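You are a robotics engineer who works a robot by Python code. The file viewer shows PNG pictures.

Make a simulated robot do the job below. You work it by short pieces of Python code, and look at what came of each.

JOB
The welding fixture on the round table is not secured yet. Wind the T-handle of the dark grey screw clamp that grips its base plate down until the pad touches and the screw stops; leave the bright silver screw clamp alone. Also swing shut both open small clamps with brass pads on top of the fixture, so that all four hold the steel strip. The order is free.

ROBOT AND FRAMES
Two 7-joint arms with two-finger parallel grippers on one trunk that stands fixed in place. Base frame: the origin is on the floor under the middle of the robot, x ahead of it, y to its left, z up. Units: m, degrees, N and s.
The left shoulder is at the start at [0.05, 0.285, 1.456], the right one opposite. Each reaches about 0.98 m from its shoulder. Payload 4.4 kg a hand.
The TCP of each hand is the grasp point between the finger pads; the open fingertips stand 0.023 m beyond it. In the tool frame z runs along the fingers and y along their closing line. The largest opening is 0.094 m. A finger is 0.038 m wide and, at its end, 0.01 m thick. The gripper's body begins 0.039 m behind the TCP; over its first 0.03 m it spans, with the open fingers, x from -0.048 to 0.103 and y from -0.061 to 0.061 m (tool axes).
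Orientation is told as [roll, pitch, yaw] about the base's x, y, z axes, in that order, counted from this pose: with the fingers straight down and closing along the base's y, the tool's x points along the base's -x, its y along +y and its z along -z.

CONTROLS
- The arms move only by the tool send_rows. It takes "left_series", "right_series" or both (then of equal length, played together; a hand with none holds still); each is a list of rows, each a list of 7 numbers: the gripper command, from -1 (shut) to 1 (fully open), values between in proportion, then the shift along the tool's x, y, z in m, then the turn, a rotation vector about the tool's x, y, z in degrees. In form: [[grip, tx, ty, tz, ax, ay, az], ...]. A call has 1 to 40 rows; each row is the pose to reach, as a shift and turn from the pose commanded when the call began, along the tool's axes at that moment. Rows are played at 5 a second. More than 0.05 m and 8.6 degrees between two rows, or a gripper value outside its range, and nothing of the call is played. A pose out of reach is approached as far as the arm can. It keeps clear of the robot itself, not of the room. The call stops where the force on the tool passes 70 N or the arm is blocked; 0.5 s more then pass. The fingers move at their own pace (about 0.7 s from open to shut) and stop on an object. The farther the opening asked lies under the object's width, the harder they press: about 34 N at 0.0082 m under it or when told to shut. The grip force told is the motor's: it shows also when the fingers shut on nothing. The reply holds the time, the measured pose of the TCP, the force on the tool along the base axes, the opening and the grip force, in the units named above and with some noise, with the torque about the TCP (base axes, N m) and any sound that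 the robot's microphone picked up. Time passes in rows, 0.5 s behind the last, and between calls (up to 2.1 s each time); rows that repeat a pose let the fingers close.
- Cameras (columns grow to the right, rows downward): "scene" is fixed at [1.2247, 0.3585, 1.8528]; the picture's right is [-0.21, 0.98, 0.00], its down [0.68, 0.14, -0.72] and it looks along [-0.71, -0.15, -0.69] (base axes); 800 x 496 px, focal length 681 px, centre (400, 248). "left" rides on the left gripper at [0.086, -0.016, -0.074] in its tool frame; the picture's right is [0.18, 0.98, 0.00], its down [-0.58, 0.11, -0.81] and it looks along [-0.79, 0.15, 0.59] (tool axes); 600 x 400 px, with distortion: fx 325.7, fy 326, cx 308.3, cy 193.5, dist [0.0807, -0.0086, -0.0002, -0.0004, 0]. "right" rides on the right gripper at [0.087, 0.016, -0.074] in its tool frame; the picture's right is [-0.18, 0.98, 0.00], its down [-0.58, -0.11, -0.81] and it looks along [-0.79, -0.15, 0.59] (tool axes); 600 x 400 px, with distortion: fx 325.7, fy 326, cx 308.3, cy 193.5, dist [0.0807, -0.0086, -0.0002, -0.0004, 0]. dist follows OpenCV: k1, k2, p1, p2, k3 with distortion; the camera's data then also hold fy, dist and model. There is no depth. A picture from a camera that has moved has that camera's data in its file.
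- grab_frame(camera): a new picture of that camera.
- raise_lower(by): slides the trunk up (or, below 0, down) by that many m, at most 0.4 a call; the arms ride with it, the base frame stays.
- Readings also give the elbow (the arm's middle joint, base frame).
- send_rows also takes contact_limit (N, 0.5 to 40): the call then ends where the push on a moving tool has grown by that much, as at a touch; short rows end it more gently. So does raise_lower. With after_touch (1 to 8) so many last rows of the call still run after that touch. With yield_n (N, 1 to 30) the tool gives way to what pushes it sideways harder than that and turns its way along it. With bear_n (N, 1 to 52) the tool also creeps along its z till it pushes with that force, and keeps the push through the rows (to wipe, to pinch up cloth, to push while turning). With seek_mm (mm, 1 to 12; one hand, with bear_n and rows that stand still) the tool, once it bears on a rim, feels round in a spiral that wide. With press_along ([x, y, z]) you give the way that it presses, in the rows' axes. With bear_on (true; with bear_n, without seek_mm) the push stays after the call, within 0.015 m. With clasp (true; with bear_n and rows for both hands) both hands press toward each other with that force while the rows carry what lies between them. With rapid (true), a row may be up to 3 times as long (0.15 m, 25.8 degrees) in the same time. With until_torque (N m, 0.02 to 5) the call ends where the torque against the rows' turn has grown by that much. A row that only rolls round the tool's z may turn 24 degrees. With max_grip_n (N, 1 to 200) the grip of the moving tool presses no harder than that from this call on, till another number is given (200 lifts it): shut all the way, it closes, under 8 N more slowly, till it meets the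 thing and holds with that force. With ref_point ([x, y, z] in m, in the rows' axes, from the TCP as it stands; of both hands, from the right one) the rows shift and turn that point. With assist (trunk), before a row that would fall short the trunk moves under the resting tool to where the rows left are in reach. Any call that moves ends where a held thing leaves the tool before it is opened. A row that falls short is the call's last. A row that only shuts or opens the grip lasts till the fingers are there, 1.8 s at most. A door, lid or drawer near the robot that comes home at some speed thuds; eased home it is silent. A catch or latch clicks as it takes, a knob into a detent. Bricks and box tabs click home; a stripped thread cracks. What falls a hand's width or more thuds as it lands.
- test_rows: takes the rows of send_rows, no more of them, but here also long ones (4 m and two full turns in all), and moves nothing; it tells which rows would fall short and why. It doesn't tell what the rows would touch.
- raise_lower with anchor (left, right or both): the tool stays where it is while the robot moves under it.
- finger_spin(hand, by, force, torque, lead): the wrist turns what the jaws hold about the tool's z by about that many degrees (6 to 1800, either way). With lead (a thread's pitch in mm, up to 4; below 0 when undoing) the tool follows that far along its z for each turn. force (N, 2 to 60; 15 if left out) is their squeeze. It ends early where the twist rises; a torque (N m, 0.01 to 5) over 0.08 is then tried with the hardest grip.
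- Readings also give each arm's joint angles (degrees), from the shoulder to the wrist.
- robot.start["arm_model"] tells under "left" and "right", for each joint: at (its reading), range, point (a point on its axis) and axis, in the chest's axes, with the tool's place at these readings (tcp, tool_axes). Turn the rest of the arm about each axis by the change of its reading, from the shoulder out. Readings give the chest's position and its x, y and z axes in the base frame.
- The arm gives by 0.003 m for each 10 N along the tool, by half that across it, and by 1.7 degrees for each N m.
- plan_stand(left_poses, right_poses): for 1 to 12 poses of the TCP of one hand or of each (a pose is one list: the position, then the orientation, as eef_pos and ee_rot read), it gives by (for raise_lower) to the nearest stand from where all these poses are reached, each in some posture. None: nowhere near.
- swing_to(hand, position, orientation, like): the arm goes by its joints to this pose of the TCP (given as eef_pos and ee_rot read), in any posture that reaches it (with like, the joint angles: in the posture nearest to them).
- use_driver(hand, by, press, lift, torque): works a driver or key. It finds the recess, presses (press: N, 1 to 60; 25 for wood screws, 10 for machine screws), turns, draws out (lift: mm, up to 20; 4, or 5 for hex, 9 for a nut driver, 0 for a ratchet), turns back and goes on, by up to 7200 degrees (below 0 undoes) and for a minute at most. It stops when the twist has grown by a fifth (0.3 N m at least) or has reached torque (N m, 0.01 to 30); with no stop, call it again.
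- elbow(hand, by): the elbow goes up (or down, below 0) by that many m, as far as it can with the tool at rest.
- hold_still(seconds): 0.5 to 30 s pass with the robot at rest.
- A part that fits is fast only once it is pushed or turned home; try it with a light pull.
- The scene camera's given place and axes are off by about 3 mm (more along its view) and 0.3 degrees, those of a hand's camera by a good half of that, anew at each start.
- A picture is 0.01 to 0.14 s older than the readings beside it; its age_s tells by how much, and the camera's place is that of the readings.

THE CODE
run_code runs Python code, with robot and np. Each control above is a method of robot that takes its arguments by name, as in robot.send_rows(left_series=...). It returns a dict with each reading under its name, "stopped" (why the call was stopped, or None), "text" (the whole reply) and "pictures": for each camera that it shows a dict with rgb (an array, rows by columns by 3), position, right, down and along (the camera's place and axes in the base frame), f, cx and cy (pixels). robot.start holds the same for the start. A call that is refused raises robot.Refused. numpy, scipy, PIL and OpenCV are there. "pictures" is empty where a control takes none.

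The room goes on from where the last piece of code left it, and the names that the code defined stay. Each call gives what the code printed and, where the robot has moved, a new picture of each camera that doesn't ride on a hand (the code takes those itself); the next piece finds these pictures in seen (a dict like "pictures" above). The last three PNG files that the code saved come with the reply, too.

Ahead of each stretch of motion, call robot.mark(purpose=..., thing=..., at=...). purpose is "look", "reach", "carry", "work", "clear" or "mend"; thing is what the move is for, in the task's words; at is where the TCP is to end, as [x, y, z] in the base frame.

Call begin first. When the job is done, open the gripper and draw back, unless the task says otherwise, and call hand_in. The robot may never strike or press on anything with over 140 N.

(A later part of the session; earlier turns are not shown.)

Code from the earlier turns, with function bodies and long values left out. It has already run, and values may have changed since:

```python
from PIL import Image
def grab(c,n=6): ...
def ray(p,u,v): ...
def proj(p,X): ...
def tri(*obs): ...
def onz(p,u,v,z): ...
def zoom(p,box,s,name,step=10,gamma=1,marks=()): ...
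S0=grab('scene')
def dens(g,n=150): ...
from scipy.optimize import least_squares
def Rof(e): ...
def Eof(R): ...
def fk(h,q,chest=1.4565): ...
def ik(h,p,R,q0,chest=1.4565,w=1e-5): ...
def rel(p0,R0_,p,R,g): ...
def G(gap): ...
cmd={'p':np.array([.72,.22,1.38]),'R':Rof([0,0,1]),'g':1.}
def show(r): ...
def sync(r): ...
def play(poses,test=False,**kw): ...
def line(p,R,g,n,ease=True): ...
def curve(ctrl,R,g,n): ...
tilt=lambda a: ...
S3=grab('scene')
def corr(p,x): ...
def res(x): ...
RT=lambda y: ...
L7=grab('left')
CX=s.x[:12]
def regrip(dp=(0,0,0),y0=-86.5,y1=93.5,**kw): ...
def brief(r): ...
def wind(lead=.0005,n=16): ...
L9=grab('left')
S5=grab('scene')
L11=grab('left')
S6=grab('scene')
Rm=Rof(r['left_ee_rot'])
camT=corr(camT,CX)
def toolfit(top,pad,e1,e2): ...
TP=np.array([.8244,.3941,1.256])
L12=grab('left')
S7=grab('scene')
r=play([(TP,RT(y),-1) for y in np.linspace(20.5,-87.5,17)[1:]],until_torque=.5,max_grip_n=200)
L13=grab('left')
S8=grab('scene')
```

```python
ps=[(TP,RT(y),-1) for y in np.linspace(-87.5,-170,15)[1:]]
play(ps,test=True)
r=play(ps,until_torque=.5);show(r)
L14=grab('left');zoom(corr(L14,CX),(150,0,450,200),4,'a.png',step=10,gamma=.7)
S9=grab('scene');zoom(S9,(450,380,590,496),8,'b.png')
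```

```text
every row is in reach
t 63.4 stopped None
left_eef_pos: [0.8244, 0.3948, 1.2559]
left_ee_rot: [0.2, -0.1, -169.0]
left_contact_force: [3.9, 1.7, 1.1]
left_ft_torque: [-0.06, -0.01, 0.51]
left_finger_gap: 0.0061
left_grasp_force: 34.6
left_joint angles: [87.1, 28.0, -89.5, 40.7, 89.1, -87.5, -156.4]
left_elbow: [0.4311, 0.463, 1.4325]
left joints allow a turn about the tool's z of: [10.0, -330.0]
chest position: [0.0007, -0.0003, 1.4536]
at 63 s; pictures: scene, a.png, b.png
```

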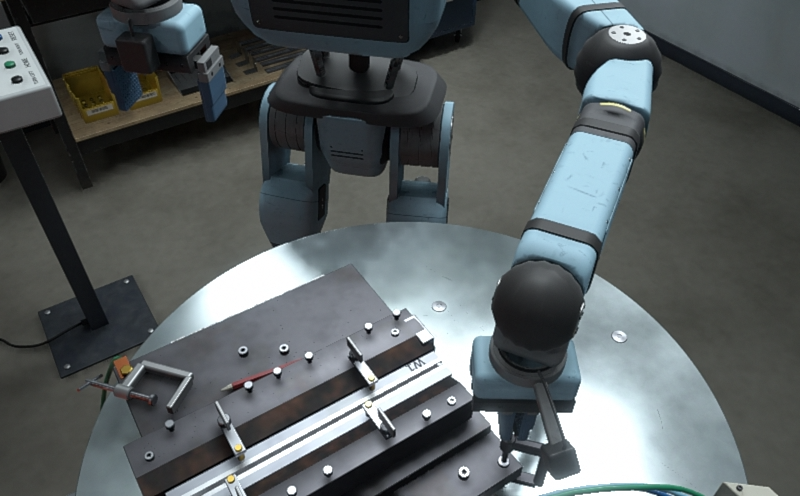

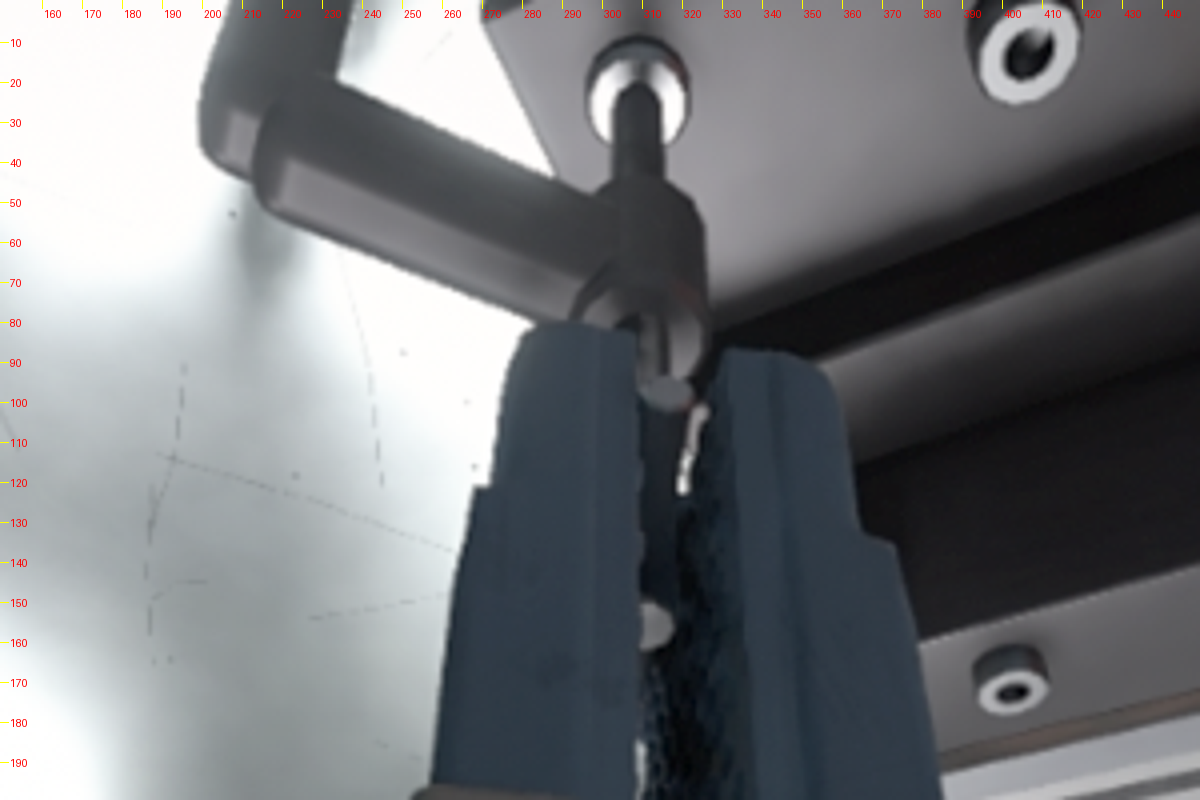

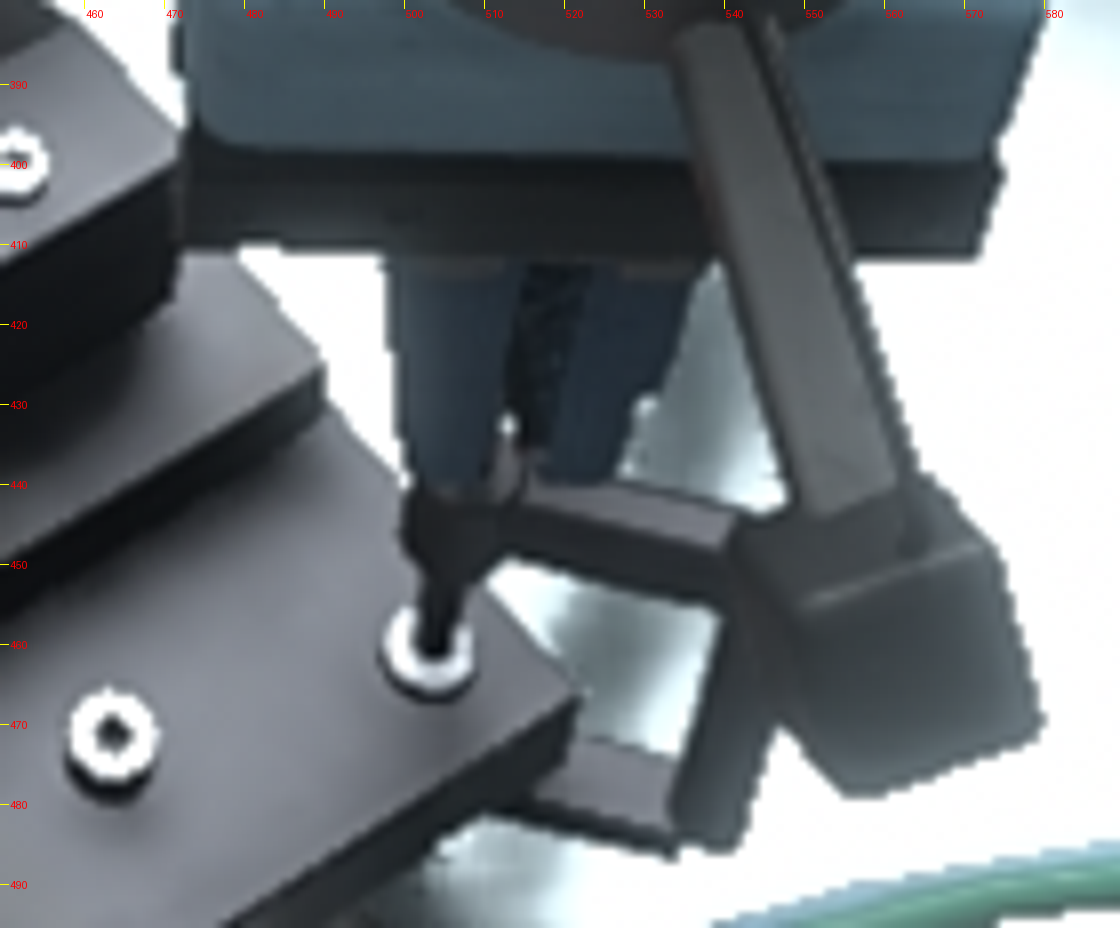

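```python
r=regrip((.0001,.0002,0),y0=-170,y1=14);brief(r)
TP=cmd['p'].copy()
L15=grab('left');zoom(corr(L15,CX),(200,0,500,200),4,'c.png',step=10,gamma=.7)
if not r['stopped'] and r['left_finger_gap']<.009:
    r=play([(TP,RT(y),-1) for y in np.linspace(14,-88,18)[1:]],until_torque=1.0);brief(r)
L16=grab('left');zoom(corr(L16,CX),(200,0,500,200),4,'a.png',step=10,gamma=.7)
S10=grab('scene');zoom(S10,(450,380,590,496),8,'b.png')
```

```text
67.2 None [0.8231, 0.3946, 1.2581] [0.1, -0.1, 14.1] F [-0.3, -2.3, -0.3] M [-0.03, 0.03, 0.0] 0.0055 34.4 []
73.4 None [0.8233, 0.395, 1.2578] [0.3, -0.1, -86.7] F [3.4, 0.4, 1.3] M [0.04, 0.01, 0.57] 0.0065 34.1 []
at 73 s; pictures: scene, c.png, a.png, b.png
```

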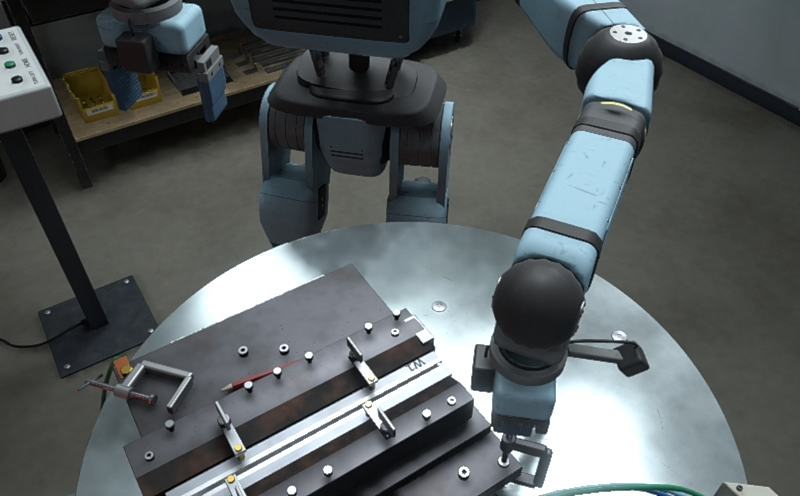

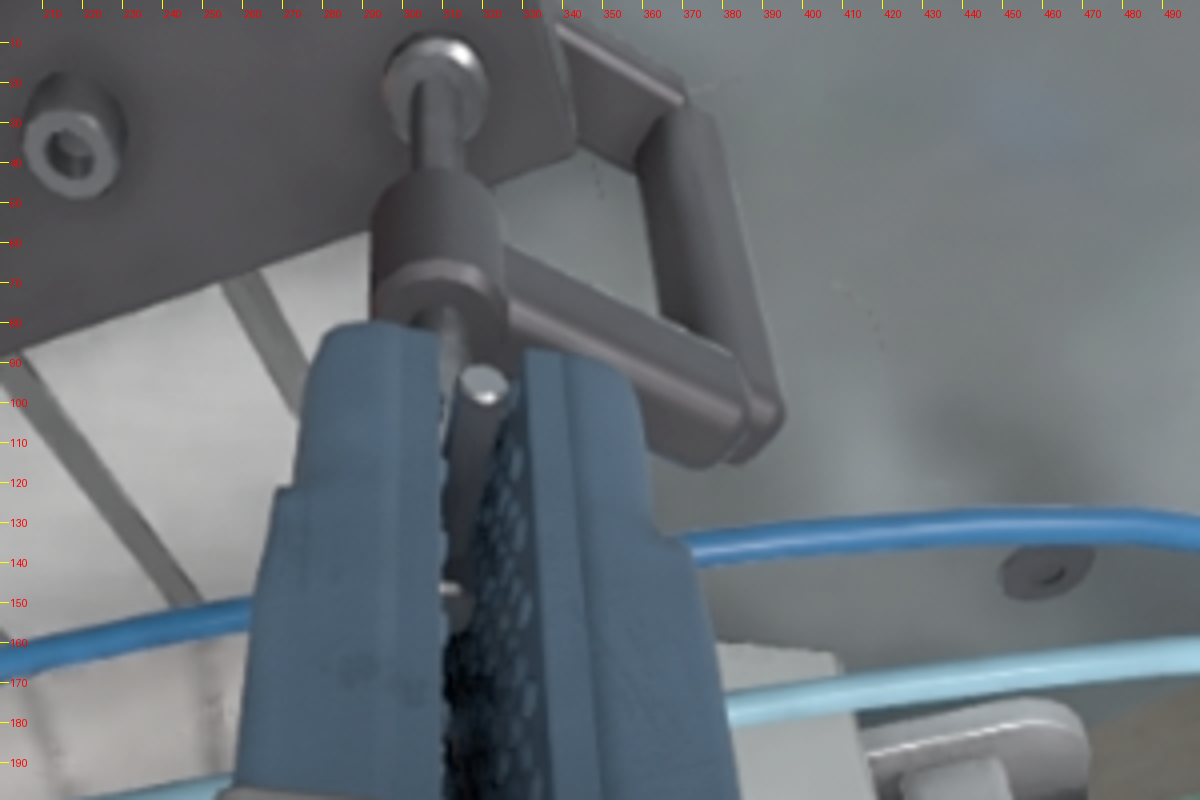

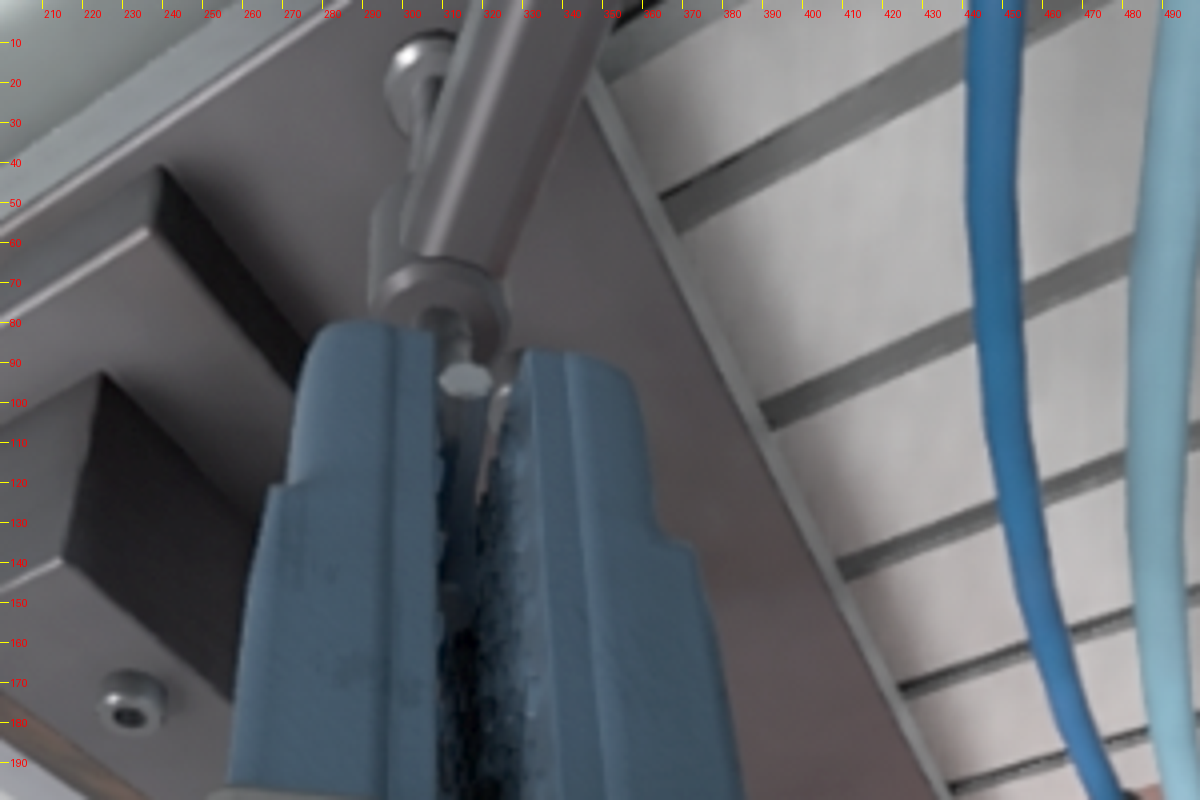

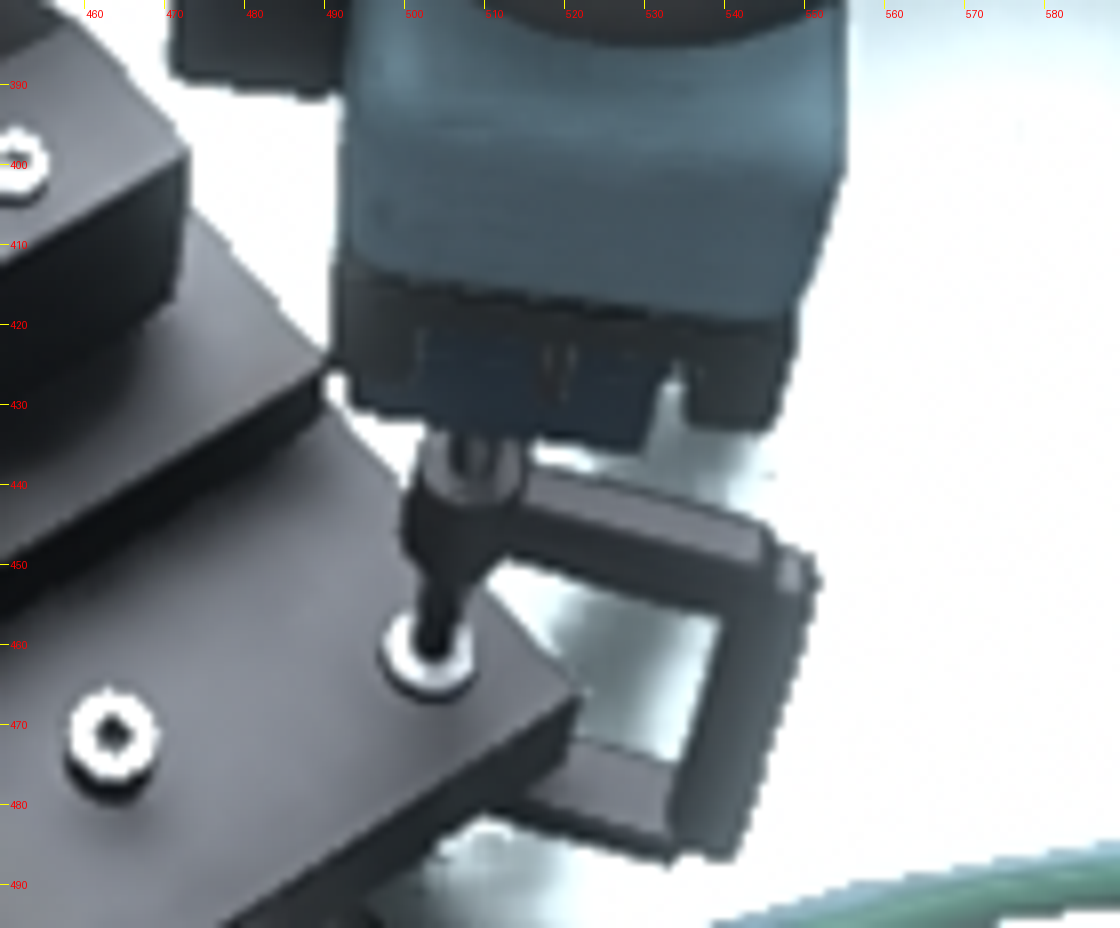

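```python
S10=grab('scene',12)
def crop(p,box,s,g=1):
    a=(255*(p['rgb']/255.)**g).astype(np.uint8)
    return np.array(Image.fromarray(a).crop(box).resize(((box[2]-box[0])*s,(box[3]-box[1])*s),Image.BICUBIC))
ims=[crop(p,(490,428,526,476),12) for p in (S3,S5,S6,S7,S8,S9,S10,S10)]
M=np.vstack([np.hstack(ims[:4]),np.hstack(ims[4:])])
for y in range(24,M.shape[0]//2,60): M[y,::6]=[255,0,0];M[y+M.shape[0]//2,::6]=[255,0,0]
Image.fromarray(M).save('a.png')
ims=[crop(p,(285,0,330,50),10,.6) for p in (L7,L9,L11,L12,L13,L14,L15,L16)]
Image.fromarray(np.vstack([np.hstack(ims[:4]),np.hstack(ims[4:])])).save('b.png')
print(robot.grab_frame(camera='left')['text'])
```

```text
taken
at 73 s; pictures: a.png, b.png
```

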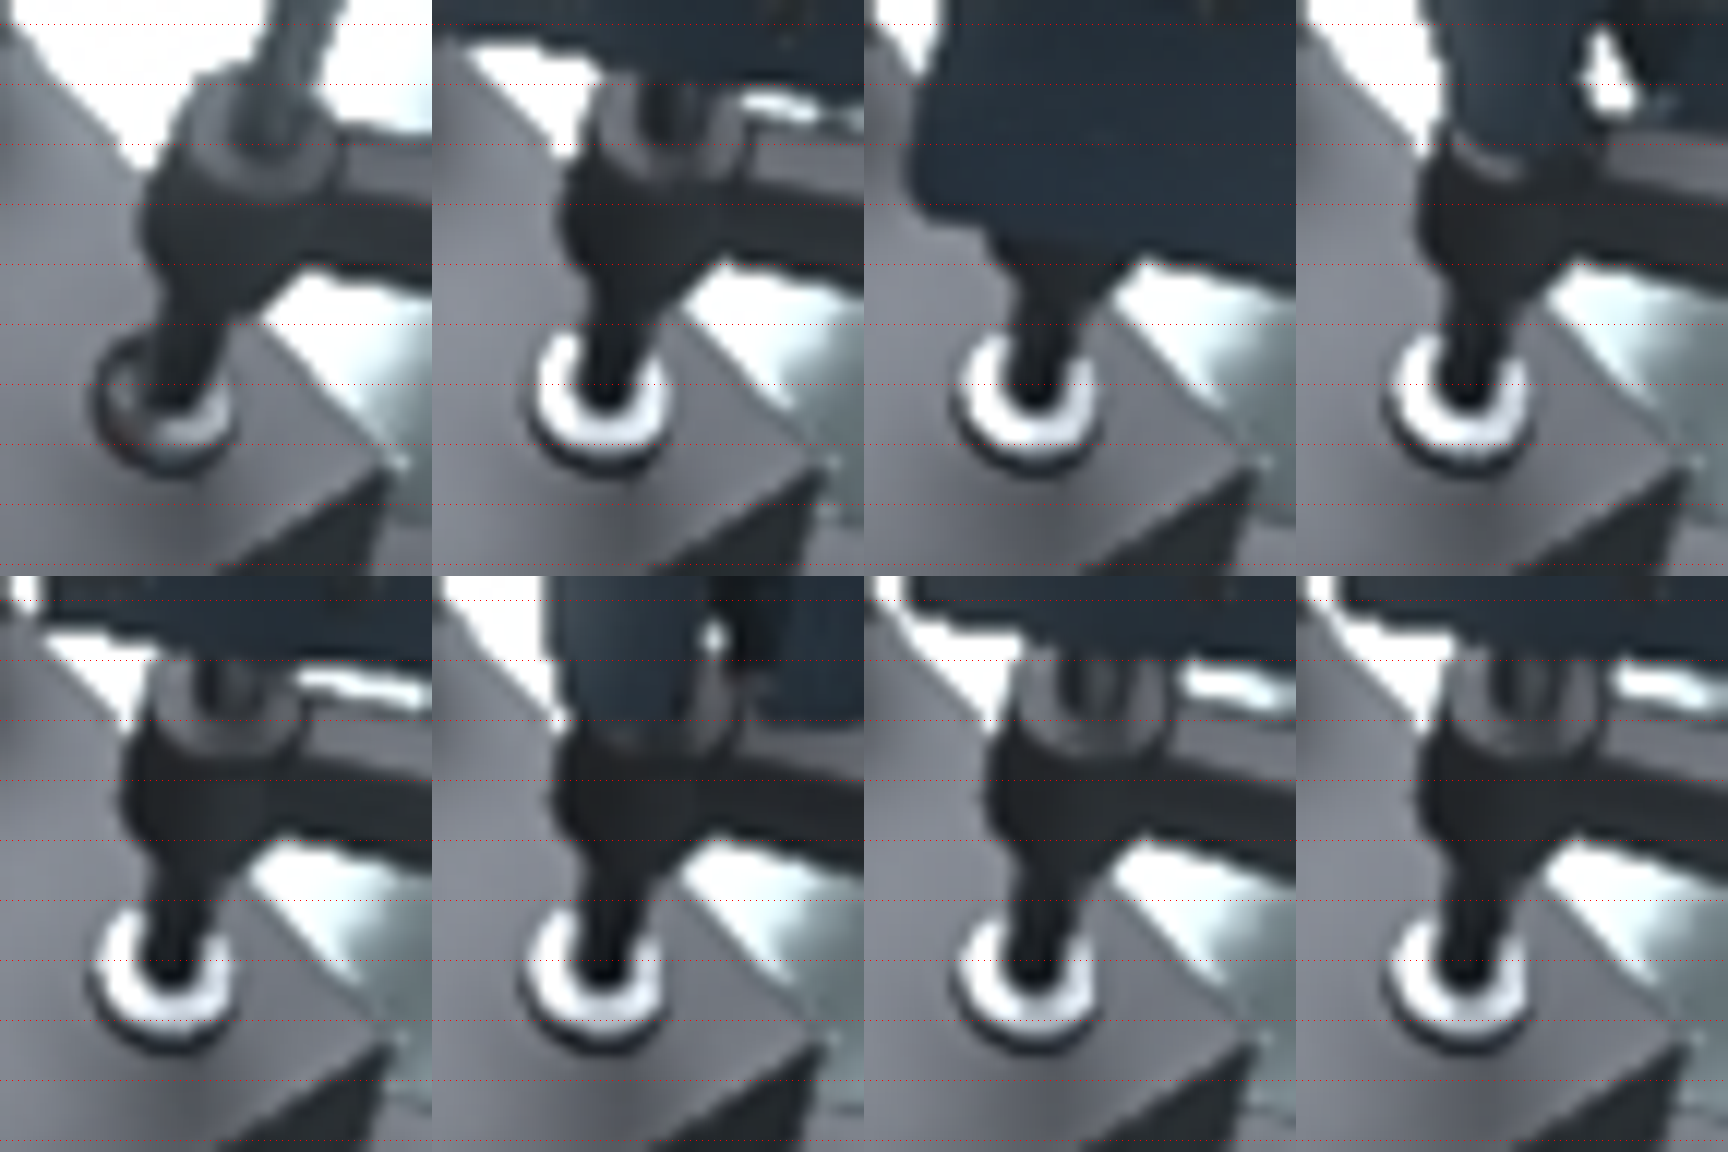

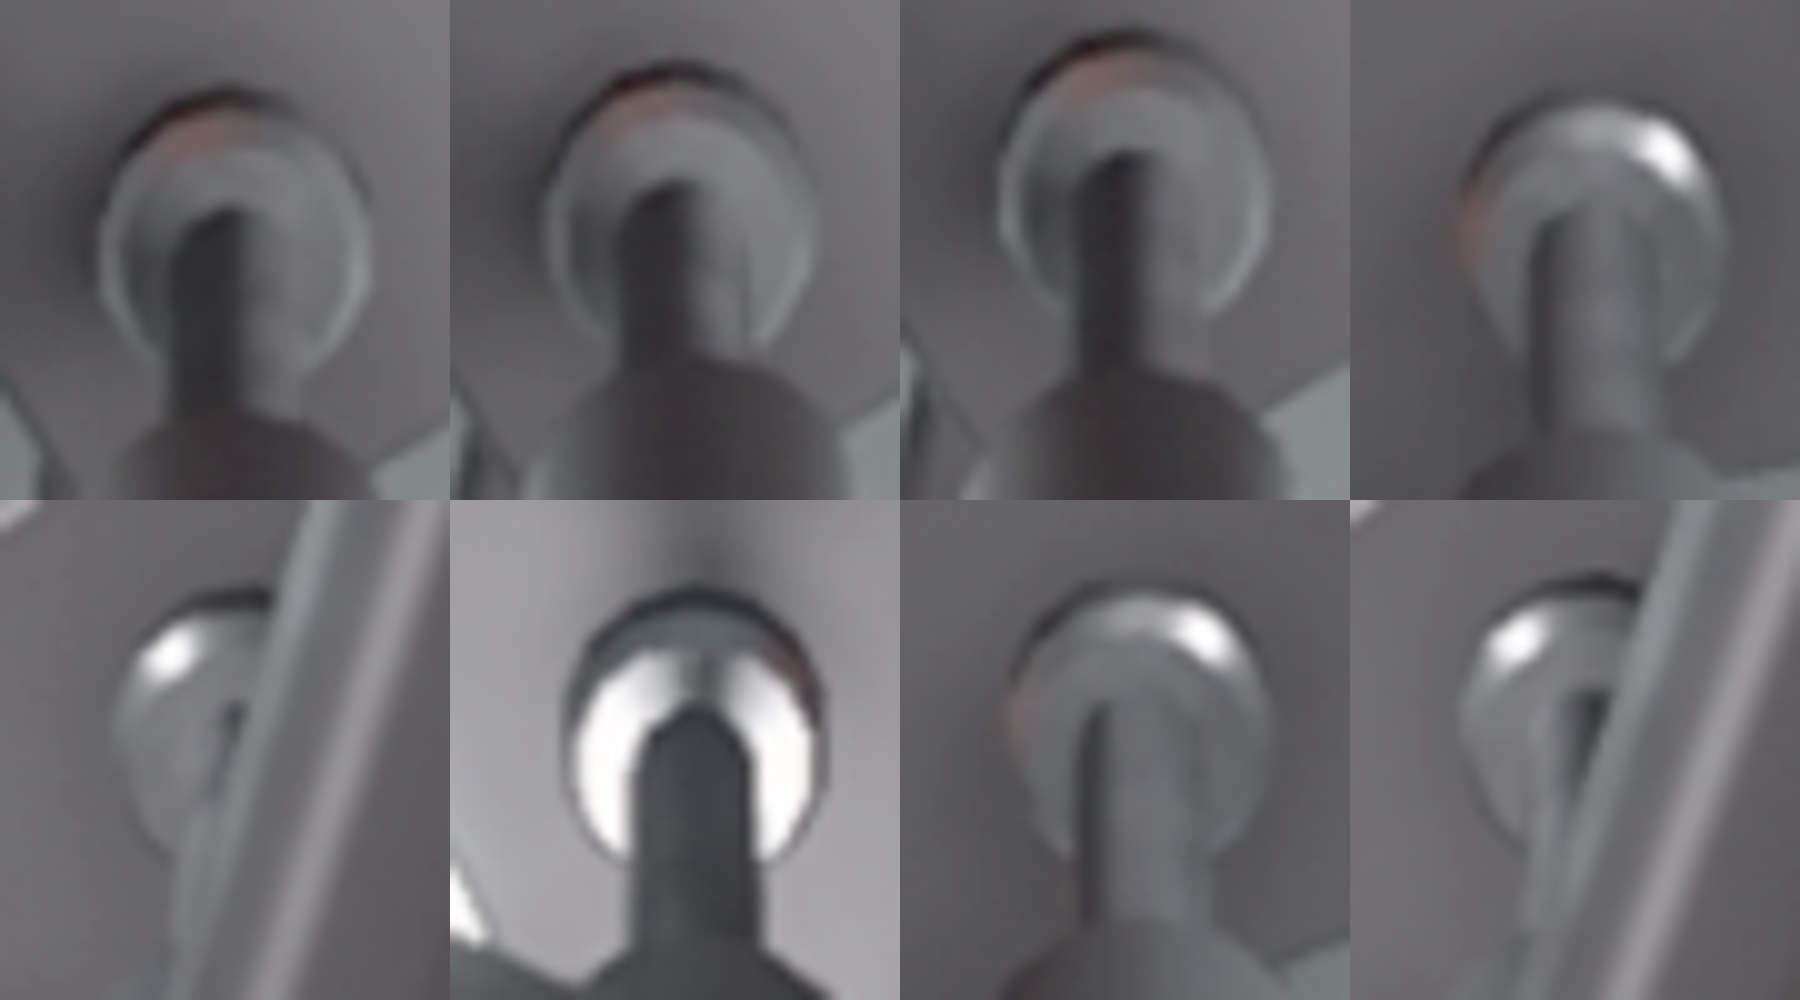

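```python
r=play([(TP,RT(y),-1) for y in np.linspace(-88,-172,15)[1:]],until_torque=.45);brief(r)
L17=grab('left');zoom(corr(L17,CX),(150,0,450,200),4,'a.png',step=10,gamma=.7)
S11=grab('scene');zoom(S11,(450,380,590,496),8,'b.png')
```

```text
78.2 None [0.8249, 0.3951, 1.2566] [0.0, 0.0, -170.5] F [1.7, -0.6, 2.1] M [-0.03, -0.02, 0.7] 0.0066 33.8 []
at 78 s; pictures: scene, a.png, b.png
```

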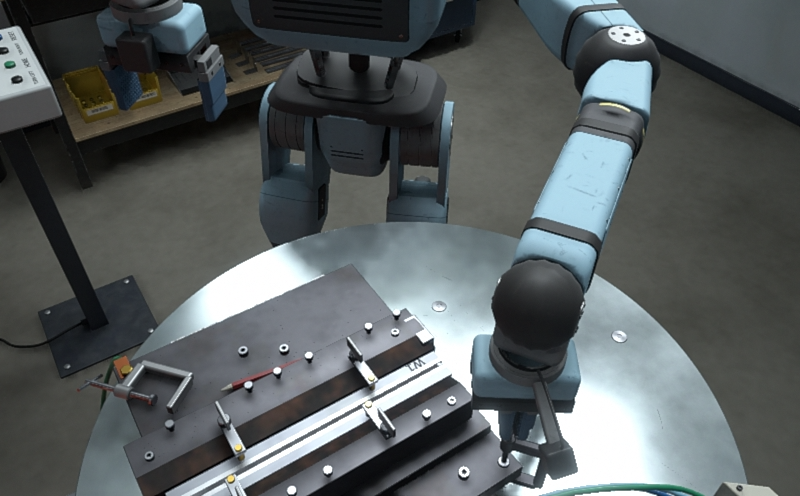

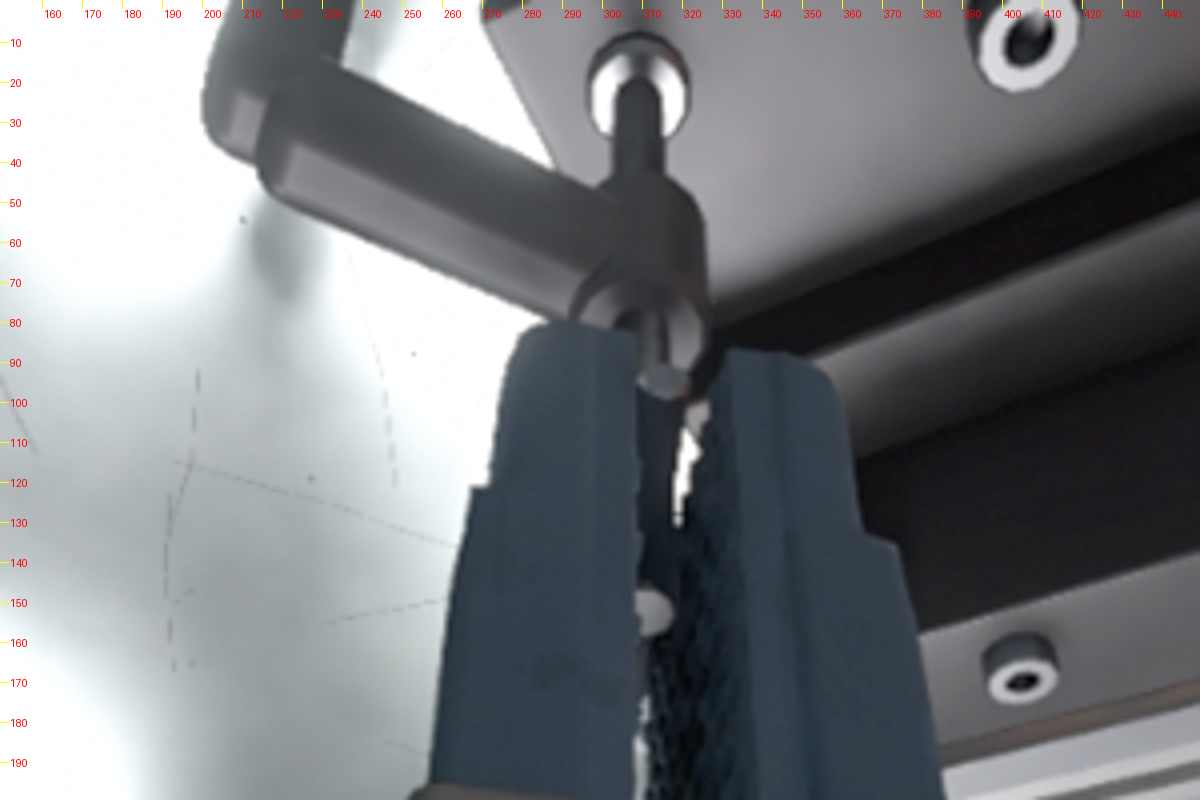

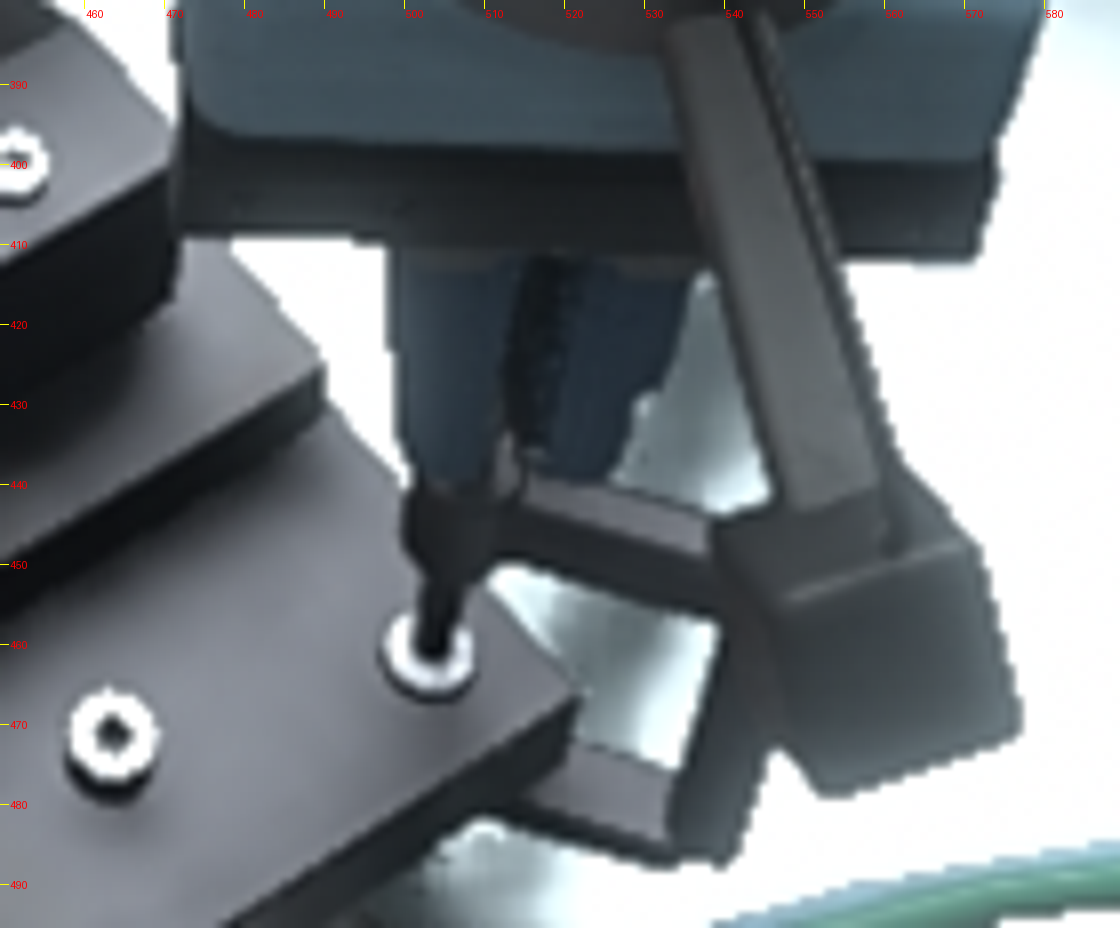

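```python
r=regrip((0,0,-.001),y0=-172,y1=13);brief(r)
TP=cmd['p'].copy()
L18=grab('left');zoom(corr(L18,CX),(200,0,500,200),4,'c.png',step=10,gamma=.7)
if not r['stopped'] and r['left_finger_gap']<.009:
    r=play([(TP,RT(y),-1) for y in np.linspace(13,-172,27)[1:]],until_torque=1.0);brief(r)
L19=grab('left');zoom(corr(L19,CX),(150,0,450,200),4,'a.png',step=10,gamma=.7)
S12=grab('scene');zoom(S12,(450,380,590,496),8,'b.png')
```

```text
81.8 None [0.8239, 0.3952, 1.2549] [0.1, 0.2, 13.1] F [0.4, -1.9, 0.2] M [-0.03, 0.0, 0.0] 0.0056 34.0 []
82.8 stopped in row 3 (left hand): the torque grew by the amount asked; the commanded pose is now the measured one [0.8238, 0.3952, 1.2549] [-0.2, 0.2, 6.1] F [-0.5, -3.1, -0.5] M [-0.09, -0.02, -0.02] 0.0056 34.5 []
at 83 s; pictures: scene, c.png, a.png, b.png
```

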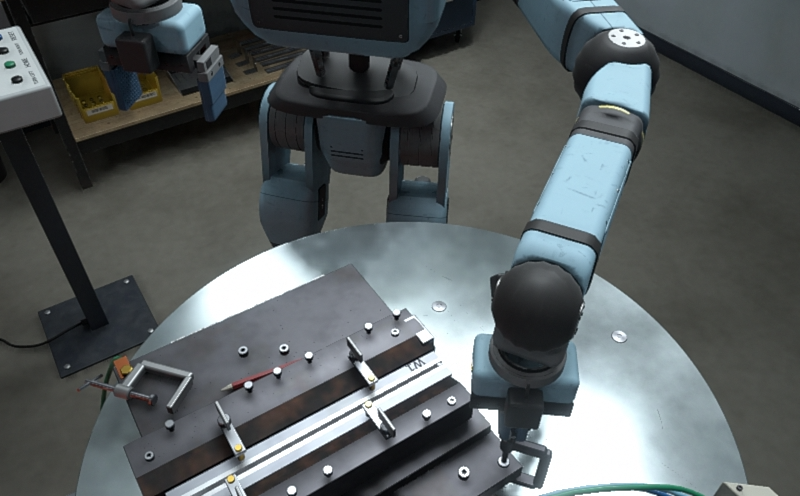

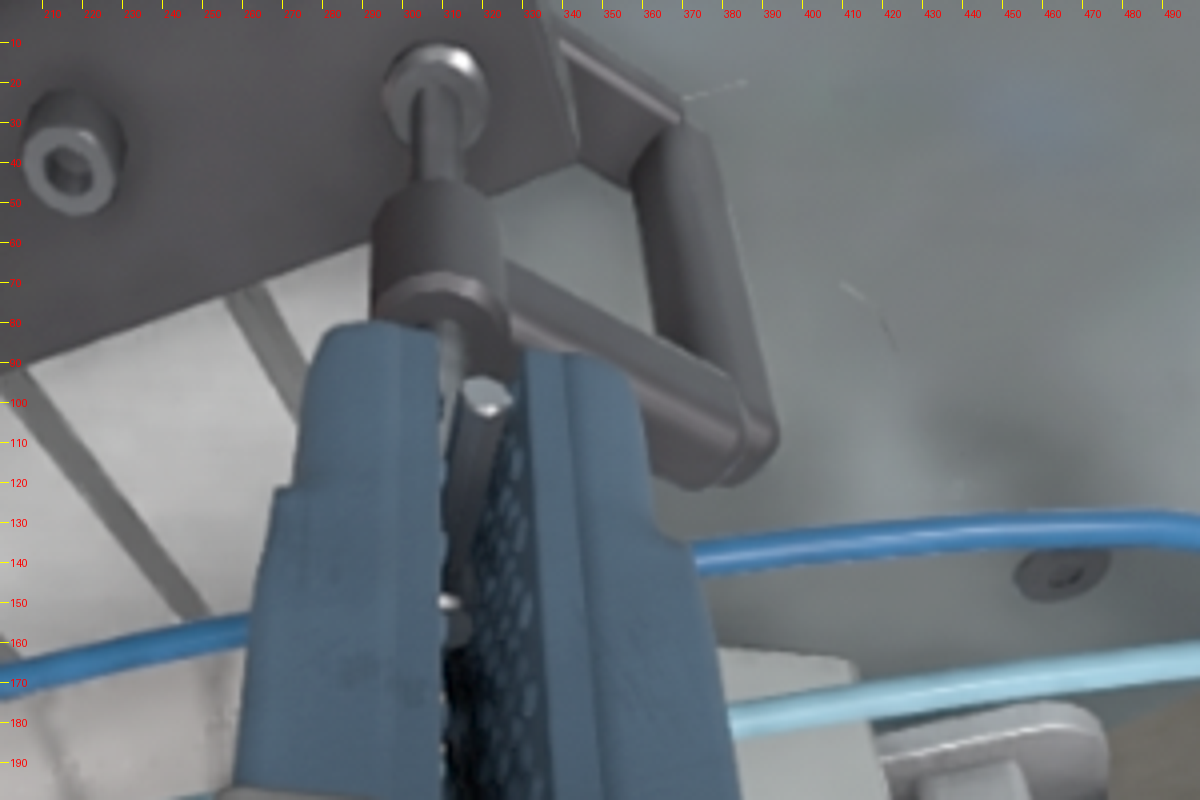

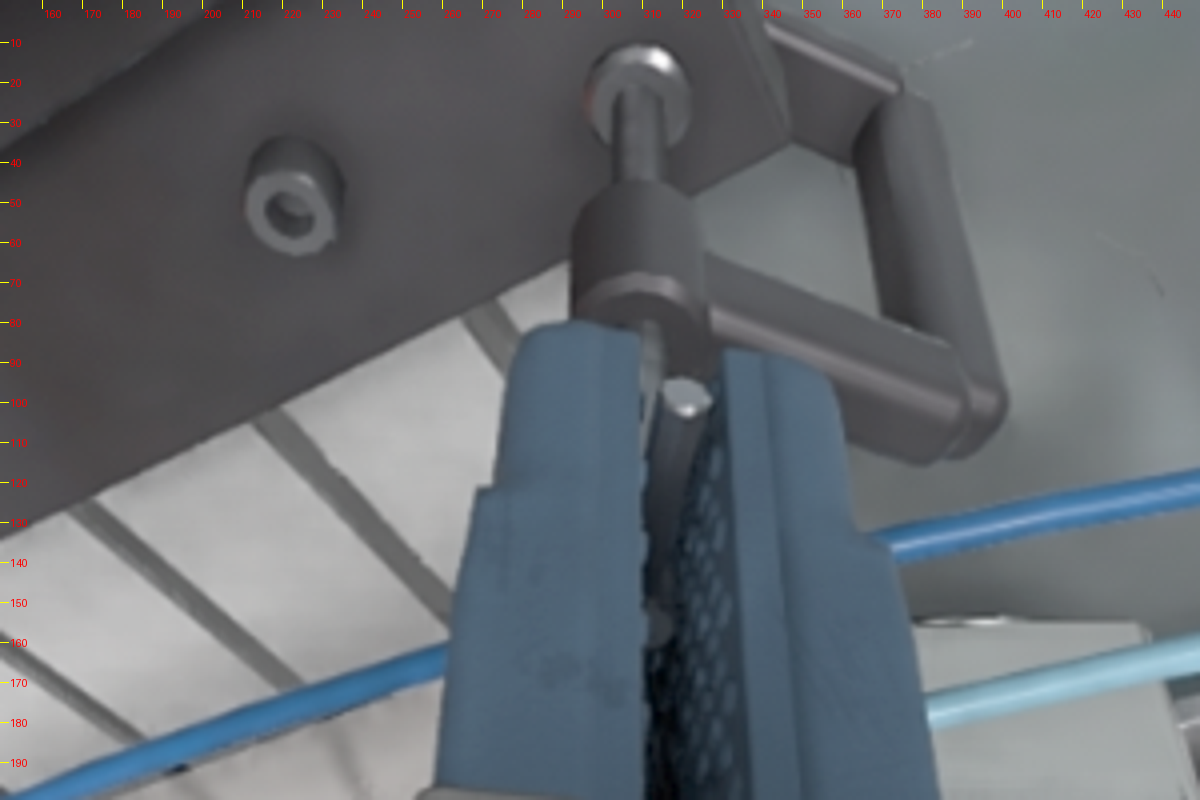

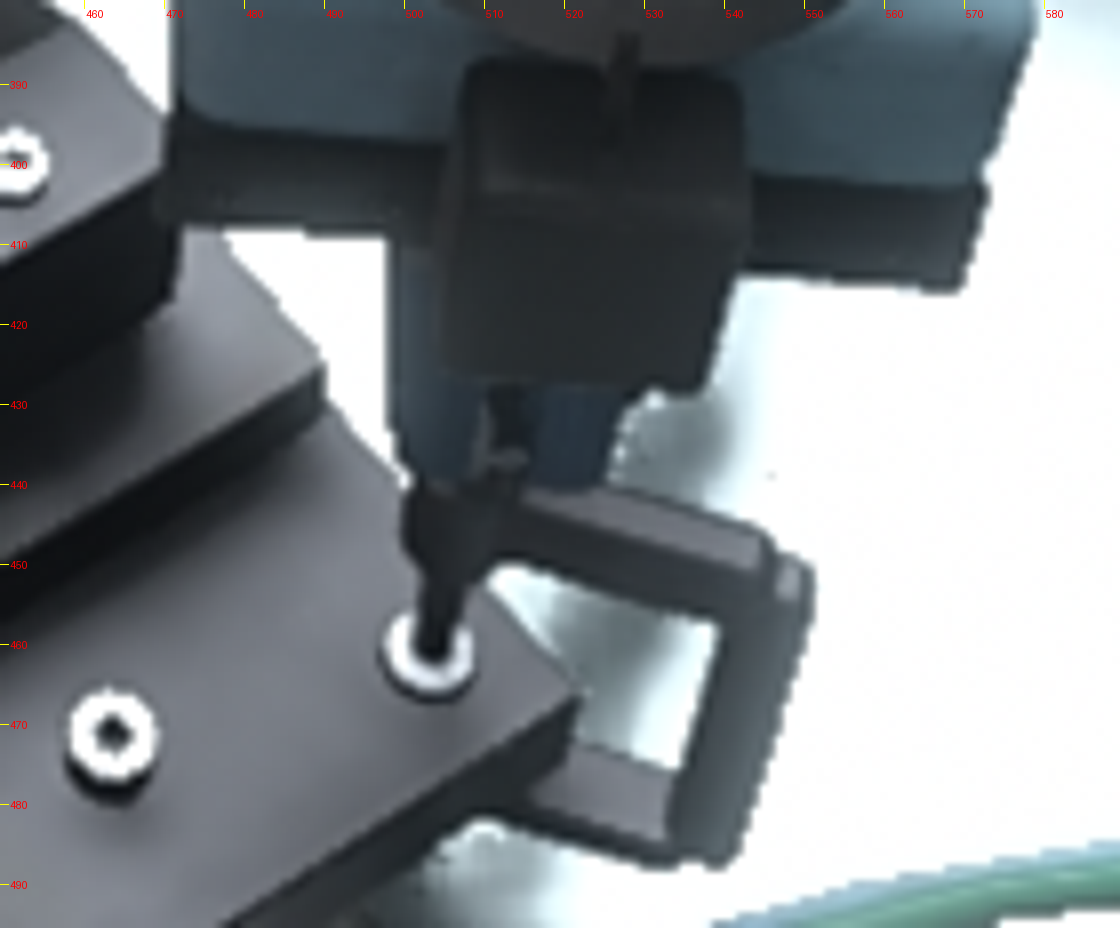

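```python
TP=cmd['p']+[0,-.0005,0]
r=play([(TP,RT(y),-1) for y in 6.1-np.r_[2,5,np.arange(9,160,4)]],until_torque=1.2);brief(r)
L20=grab('left');zoom(corr(L20,CX),(150,0,450,200),4,'a.png',step=10,gamma=.7)
S13=grab('scene');zoom(S13,(450,380,590,496),8,'b.png')
```

```text
96.6 None [0.8241, 0.3953, 1.2544] [-0.1, 0.0, -149.2] F [-0.7, -1.3, 0.4] M [-0.03, -0.07, 1.0] 0.0064 34.1 []
at 97 s; pictures: scene, a.png, b.png
```

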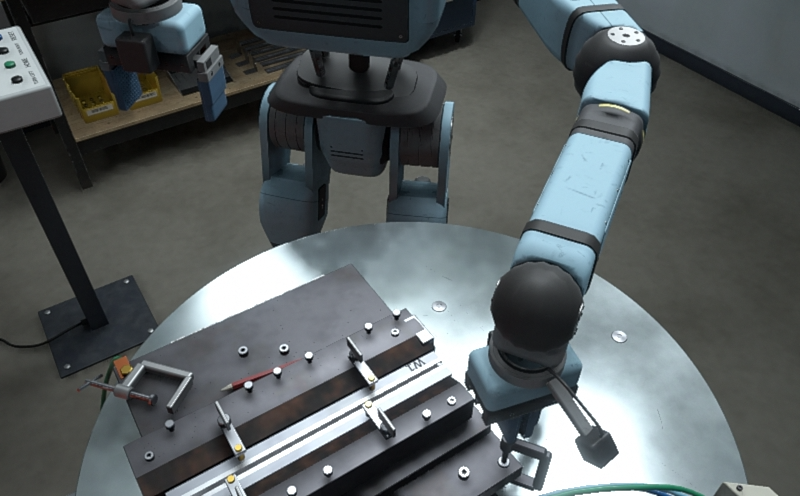

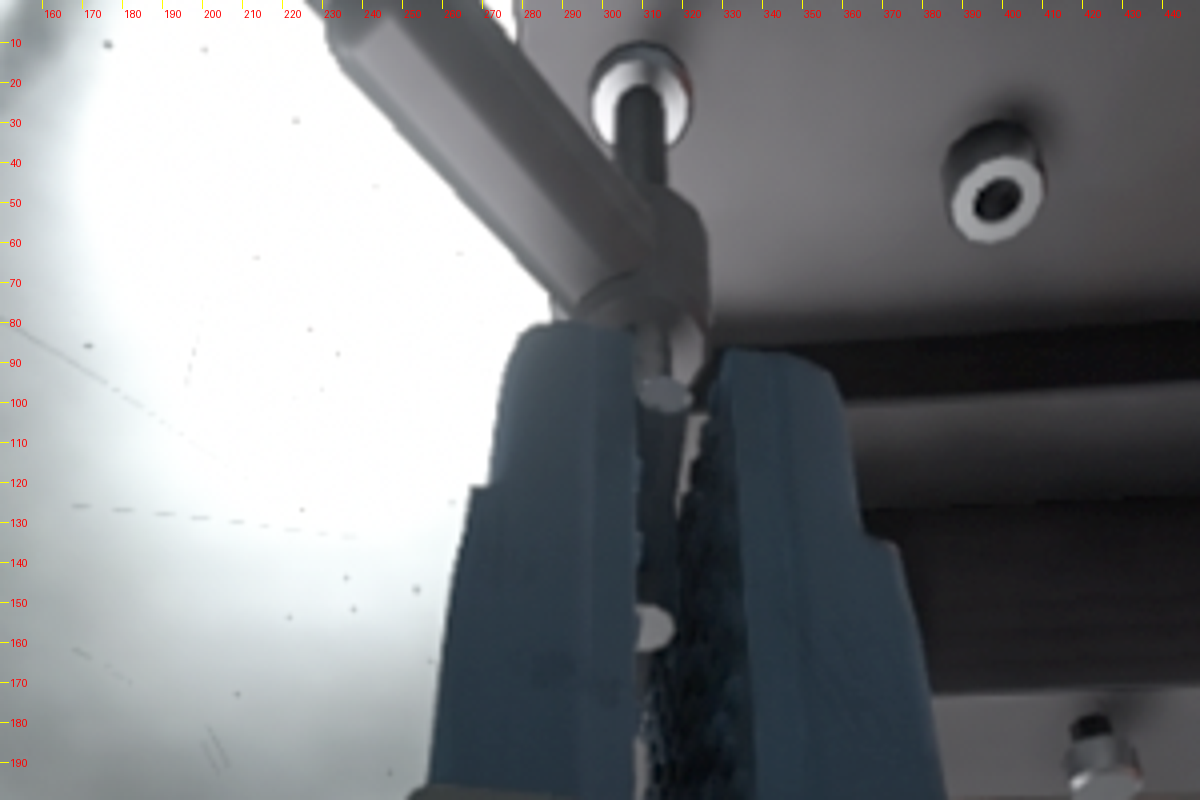

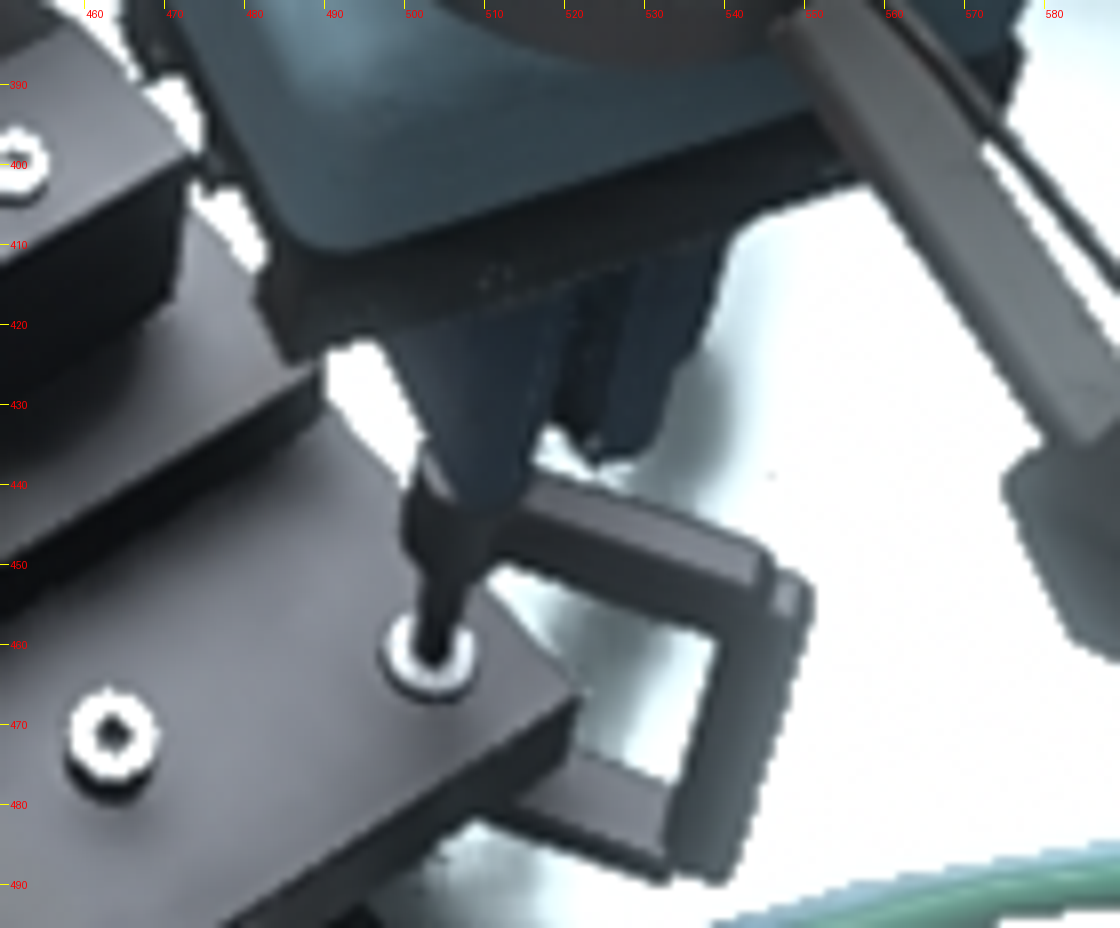

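```python
c=corr(S0,CX)
for nm,b,e,dz in [('start',(511.3,438.3),(550.5,448.5),-.003),('now',(508.5,437),(548.3,453.3),0)]:
    b=onz(c,*b,1.206);e=onz(c,*e,1.203+dz);print(nm,b,e,np.degrees(np.arctan2(*(e-b)[[1,0]])))
S13=grab('scene',12)
ims=[crop(p,(490,428,560,496),9) for p in (S0,S8,S13)]
Image.fromarray(np.hstack(ims)).save('a.png')
ims=[crop(p,(285,0,330,50),12,.6) for p in (L14,L17,L20)]
Image.fromarray(np.hstack(ims)).save('b.png')
```

```text
start [0.823  0.3985 1.206 ] [0.8226 0.4408 1.2   ] 90.6058574885371
now [0.8221 0.3955 1.206 ] [0.8306 0.4385 1.203 ] 78.85191334493796
at 97 s; pictures: a.png, b.png
```

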